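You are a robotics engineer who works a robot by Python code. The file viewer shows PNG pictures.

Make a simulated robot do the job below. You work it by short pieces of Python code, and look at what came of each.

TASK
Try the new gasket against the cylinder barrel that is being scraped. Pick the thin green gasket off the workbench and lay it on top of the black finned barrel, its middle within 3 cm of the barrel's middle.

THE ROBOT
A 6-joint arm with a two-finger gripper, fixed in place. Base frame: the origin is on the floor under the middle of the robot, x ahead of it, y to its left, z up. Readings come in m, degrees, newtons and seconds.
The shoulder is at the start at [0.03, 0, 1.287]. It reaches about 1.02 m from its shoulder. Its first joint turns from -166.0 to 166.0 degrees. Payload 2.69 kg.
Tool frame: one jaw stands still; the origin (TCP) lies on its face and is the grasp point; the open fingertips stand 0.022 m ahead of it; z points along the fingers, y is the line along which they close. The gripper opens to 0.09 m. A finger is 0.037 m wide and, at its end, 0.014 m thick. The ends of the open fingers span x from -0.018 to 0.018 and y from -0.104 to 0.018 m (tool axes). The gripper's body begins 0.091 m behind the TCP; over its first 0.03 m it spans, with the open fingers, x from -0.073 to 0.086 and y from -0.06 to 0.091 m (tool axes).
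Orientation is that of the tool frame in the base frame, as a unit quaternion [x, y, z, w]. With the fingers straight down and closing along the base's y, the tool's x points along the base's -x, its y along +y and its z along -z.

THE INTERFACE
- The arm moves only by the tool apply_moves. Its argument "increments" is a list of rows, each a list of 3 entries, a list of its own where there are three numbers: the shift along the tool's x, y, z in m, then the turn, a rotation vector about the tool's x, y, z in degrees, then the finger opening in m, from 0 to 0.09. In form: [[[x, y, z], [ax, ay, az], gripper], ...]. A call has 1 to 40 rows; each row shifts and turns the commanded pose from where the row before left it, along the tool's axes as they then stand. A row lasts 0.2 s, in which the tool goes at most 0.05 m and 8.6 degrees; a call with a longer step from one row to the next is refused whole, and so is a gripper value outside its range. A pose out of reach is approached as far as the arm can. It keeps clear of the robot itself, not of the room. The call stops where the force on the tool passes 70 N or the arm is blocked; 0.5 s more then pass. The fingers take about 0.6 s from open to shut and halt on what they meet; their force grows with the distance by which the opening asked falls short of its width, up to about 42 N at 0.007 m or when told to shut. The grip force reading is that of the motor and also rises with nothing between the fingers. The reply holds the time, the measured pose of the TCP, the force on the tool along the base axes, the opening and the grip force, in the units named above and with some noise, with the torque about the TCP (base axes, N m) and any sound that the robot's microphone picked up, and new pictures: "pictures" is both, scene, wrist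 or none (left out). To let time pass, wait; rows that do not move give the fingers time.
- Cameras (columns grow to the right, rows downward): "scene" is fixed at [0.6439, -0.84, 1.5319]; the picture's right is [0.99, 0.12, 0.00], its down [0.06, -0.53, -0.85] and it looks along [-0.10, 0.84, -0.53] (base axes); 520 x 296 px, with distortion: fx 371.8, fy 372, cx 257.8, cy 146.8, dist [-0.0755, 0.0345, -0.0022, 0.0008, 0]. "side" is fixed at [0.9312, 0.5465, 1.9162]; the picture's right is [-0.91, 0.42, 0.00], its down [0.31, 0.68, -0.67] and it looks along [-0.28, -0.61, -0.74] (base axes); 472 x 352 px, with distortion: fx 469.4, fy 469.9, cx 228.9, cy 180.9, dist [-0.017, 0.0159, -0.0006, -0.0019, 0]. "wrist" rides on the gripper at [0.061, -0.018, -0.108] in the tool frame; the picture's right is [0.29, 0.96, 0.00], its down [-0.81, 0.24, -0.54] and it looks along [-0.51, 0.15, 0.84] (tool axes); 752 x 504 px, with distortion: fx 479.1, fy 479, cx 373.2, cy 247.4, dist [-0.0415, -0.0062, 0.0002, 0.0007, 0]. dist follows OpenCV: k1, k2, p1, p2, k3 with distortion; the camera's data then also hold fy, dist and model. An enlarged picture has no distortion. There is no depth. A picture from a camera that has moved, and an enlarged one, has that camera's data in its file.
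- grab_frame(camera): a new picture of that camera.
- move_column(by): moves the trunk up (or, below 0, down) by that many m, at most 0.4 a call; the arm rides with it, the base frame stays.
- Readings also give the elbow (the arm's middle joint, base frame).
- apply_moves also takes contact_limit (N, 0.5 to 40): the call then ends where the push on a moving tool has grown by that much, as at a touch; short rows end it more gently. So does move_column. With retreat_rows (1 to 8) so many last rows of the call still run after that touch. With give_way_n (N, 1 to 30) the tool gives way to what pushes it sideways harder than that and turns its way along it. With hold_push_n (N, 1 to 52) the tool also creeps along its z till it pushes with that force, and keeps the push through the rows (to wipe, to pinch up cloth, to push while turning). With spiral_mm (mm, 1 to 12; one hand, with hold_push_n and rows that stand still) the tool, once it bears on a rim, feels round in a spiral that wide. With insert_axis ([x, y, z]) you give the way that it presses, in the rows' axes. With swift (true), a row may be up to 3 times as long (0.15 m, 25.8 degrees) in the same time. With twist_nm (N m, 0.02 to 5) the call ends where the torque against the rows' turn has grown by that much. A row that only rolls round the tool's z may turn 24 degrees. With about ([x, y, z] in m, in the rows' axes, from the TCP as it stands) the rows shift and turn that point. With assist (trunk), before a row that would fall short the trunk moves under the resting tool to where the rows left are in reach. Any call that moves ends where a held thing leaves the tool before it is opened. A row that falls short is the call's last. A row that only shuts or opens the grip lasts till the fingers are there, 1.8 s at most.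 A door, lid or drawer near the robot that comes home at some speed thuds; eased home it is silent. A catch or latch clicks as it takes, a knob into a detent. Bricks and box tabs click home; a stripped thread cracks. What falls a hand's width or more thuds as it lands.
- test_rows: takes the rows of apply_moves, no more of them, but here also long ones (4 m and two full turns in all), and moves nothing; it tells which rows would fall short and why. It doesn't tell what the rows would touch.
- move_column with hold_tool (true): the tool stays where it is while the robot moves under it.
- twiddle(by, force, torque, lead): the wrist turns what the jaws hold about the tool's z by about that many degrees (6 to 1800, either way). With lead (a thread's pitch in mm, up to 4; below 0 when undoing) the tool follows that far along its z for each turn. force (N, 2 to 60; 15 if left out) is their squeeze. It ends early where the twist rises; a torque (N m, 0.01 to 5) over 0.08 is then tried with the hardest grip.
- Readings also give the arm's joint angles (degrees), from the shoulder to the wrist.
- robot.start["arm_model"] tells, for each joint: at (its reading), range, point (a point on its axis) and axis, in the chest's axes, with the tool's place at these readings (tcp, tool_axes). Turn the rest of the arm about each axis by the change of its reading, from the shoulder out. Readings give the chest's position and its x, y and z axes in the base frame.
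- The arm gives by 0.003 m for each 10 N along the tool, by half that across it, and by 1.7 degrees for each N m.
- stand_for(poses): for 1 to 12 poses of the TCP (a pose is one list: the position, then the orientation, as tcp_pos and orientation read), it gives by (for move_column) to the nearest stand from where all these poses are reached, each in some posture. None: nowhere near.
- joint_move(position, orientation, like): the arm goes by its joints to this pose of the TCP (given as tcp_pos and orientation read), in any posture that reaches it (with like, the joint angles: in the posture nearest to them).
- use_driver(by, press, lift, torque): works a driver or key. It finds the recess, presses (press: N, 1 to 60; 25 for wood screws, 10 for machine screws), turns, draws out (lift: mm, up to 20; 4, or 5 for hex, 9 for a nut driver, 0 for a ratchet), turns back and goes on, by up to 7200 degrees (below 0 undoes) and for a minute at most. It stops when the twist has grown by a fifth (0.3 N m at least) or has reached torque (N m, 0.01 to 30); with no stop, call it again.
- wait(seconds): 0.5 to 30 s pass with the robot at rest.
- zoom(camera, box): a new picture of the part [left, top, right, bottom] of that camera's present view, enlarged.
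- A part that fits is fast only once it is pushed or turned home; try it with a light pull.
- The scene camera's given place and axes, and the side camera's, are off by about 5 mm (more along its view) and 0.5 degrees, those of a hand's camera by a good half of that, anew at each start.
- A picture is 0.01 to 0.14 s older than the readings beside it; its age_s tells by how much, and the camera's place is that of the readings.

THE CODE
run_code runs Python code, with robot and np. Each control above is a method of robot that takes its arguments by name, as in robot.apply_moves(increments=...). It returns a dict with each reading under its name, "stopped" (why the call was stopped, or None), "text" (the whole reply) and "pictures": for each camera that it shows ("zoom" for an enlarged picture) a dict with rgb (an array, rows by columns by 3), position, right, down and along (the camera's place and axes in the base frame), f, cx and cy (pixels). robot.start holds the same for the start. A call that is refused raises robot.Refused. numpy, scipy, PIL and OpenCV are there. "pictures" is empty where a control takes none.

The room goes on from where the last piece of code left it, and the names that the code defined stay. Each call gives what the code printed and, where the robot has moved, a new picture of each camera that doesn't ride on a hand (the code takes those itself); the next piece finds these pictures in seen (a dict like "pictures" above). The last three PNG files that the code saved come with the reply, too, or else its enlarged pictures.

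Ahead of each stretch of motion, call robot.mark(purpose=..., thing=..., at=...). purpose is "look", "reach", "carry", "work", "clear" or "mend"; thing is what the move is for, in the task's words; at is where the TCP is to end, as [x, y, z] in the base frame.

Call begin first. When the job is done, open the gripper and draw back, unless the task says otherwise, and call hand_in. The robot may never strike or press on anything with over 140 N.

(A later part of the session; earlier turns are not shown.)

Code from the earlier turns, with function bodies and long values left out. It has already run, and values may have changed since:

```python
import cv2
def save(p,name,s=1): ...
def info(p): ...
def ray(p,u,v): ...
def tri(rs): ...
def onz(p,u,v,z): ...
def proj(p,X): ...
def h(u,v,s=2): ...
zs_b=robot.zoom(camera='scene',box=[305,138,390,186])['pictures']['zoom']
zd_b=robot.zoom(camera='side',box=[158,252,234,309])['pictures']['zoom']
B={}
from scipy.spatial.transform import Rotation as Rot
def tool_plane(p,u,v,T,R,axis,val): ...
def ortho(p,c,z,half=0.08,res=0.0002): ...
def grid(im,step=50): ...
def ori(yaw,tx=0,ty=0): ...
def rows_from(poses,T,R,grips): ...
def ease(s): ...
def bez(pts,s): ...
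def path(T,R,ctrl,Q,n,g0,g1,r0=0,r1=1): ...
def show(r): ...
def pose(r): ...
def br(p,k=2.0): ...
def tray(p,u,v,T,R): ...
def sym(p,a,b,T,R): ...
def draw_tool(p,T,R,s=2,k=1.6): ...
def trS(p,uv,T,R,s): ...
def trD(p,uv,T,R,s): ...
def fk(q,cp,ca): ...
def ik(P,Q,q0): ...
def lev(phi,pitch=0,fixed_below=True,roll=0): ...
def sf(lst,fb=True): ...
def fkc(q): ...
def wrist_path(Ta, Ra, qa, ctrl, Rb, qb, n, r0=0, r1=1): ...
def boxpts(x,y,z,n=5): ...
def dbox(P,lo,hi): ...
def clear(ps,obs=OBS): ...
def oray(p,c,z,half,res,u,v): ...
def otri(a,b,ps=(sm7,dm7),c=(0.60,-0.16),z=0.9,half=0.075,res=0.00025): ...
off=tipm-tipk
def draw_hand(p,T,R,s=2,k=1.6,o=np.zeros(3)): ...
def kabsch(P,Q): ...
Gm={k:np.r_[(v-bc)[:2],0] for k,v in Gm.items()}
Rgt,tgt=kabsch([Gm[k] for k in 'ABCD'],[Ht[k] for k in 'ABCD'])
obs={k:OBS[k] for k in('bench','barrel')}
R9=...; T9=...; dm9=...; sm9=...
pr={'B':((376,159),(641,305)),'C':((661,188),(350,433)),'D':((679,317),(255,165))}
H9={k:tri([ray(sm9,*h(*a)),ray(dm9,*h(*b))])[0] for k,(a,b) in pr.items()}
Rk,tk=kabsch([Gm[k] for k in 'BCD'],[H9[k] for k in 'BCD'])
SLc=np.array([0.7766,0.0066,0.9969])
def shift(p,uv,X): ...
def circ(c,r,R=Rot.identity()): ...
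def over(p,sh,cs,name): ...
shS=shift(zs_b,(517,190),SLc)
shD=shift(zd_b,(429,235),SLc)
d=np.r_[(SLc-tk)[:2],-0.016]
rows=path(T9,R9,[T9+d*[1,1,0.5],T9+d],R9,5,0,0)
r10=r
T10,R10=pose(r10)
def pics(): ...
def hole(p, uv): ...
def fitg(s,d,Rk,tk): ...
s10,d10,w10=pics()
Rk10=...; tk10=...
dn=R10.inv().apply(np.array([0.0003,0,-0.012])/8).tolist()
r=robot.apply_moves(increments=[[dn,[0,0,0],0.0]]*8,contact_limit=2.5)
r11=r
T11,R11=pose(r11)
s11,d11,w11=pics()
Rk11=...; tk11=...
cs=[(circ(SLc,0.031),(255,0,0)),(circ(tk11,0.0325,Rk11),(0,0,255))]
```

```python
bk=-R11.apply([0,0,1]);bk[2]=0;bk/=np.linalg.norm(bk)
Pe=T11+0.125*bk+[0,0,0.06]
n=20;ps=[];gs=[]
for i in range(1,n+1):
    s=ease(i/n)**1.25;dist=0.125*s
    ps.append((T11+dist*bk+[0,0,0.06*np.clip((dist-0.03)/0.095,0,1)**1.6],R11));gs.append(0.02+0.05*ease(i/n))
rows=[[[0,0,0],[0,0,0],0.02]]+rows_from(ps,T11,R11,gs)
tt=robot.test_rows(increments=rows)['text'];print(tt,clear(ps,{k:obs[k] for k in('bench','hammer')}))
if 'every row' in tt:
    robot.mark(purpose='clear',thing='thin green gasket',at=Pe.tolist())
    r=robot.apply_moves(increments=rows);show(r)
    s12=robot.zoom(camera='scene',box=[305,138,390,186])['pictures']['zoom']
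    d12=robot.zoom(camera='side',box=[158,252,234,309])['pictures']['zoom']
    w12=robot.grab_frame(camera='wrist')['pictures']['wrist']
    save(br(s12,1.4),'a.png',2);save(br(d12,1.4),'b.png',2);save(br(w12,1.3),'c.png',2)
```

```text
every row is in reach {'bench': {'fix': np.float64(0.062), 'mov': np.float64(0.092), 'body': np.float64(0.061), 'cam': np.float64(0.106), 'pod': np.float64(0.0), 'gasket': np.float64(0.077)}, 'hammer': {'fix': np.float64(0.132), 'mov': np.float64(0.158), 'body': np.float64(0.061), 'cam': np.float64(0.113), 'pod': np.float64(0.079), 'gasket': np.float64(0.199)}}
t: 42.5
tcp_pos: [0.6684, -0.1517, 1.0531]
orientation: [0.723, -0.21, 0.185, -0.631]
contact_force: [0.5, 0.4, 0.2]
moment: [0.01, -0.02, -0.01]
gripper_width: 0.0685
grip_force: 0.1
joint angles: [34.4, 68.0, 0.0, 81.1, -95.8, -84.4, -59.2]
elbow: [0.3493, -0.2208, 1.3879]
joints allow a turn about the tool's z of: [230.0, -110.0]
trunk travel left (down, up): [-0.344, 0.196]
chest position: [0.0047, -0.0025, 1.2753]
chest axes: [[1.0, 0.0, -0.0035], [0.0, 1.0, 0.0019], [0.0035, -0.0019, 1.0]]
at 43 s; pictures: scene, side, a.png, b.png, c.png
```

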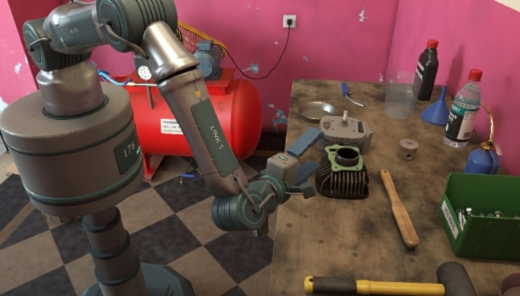

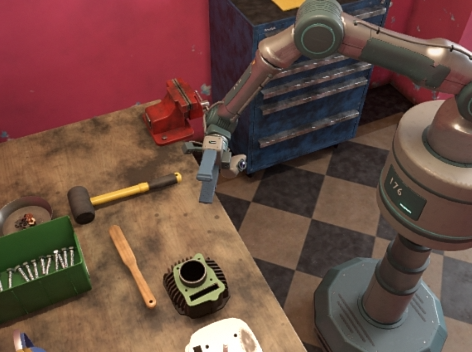

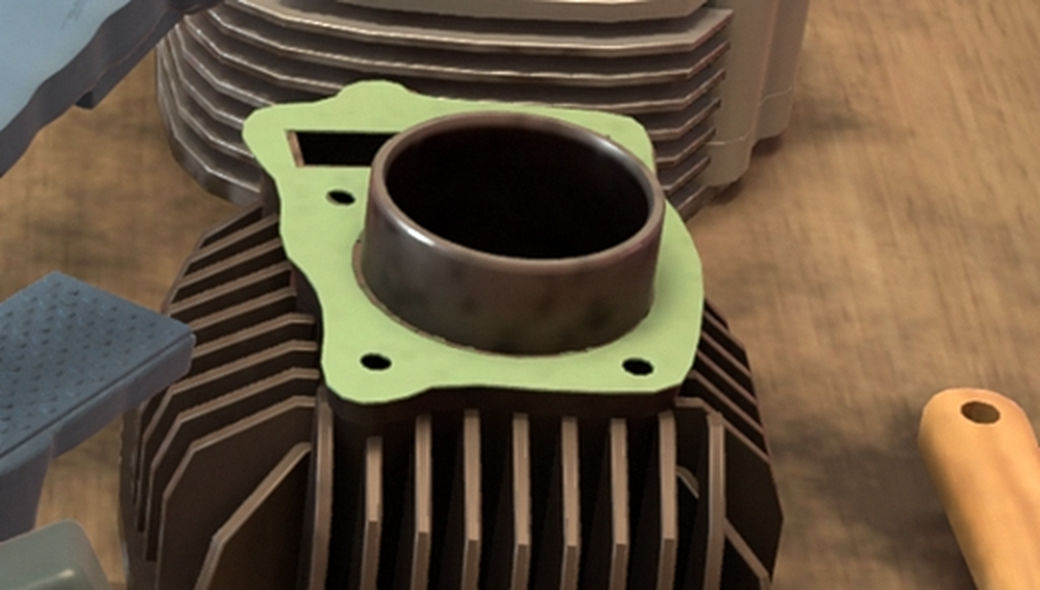

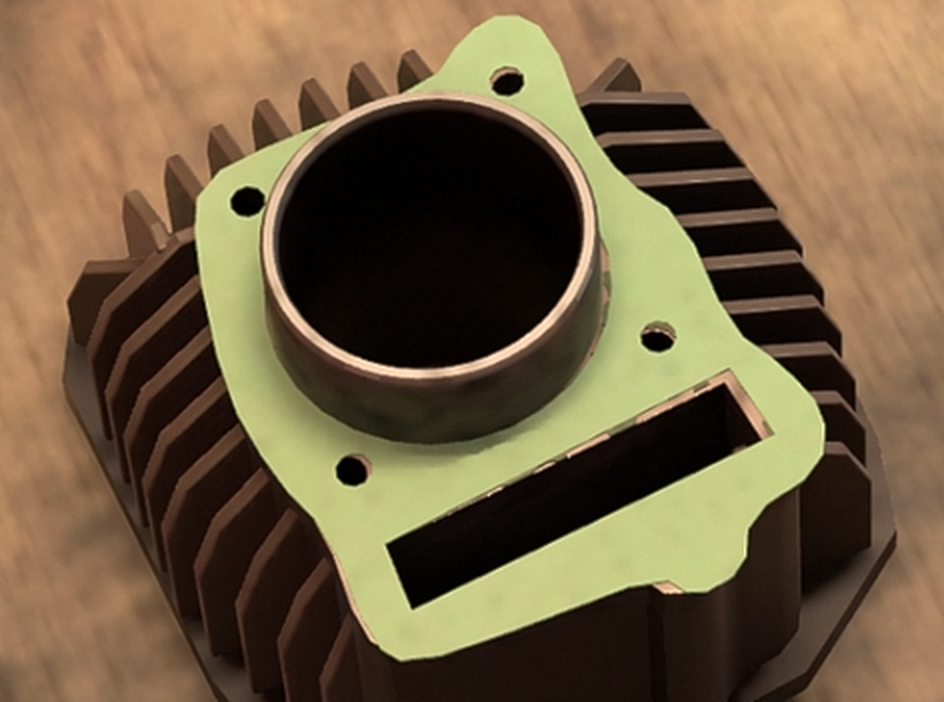

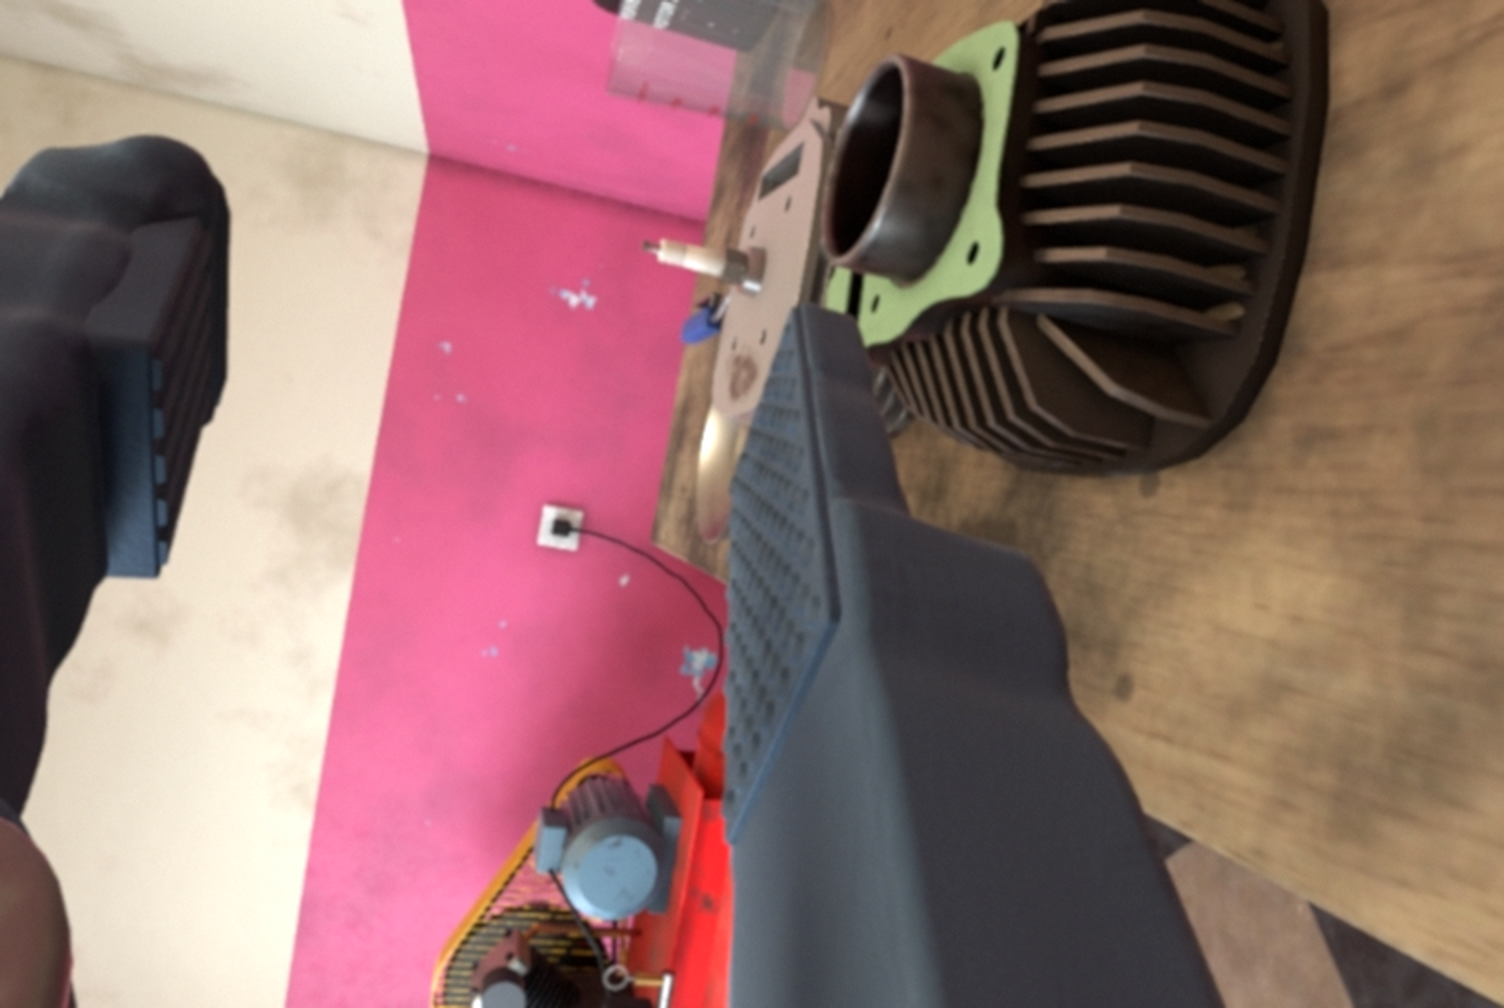

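```python
pr={'A':((376,362),(506,80)),'B':((339,197),(658,336)),'D':((638,367),(246,201))}
Hf={k:tri([ray(s12,*h(*a)),ray(d12,*h(*b))])[0] for k,(a,b) in pr.items()}
for k in Hf: print(k,Hf[k],'minus barrel hole',Hf[k]-B[k])
Rf,tf=kabsch([Gm[k] for k in 'ABD'],[Hf[k] for k in 'ABD']);print('bore-sleeve',tf[:2]-SLc[:2],'z',tf[2],Rf.as_euler('ZYX',degrees=True))
o=ortho(d12,(0.775,0.02),0.976).astype(int);m=(o[...,1]-o[...,0]>5)&(o[...,1]-o[...,2]>30)
m=cv2.morphologyEx(m.astype(np.uint8),cv2.MORPH_OPEN,np.ones((5,5)));ys,xs=np.nonzero(m)
mid=np.array([0.775+((xs.min()+xs.max())/2-400)*0.0002,0.02-((ys.min()+ys.max())/2-400)*0.0002])-shD[:2]
print('gasket outline middle - sleeve axis',mid-SLc[:2],np.linalg.norm(mid-SLc[:2]))
```

```text
A [ 0.7467 -0.0316  0.9751] minus barrel hole [ 0.0004 -0.0018  0.0005]
B [0.7421 0.032  0.9759] minus barrel hole [-0.0016 -0.0017  0.0004]
D [ 0.8018 -0.0273  0.9755] minus barrel hole [ 0.0003 -0.0003  0.0005]
bore-sleeve [-0.0008 -0.0008] z 0.9757698713305993 [81.4214 -0.7314 -0.2365]
gasket outline middle - sleeve axis [-0.0171  0.0119] 0.020806931099682638
at 43 s; pictures: none, as the robot has not moved
```

Request:
hand_in()

```text
Handed in.
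```

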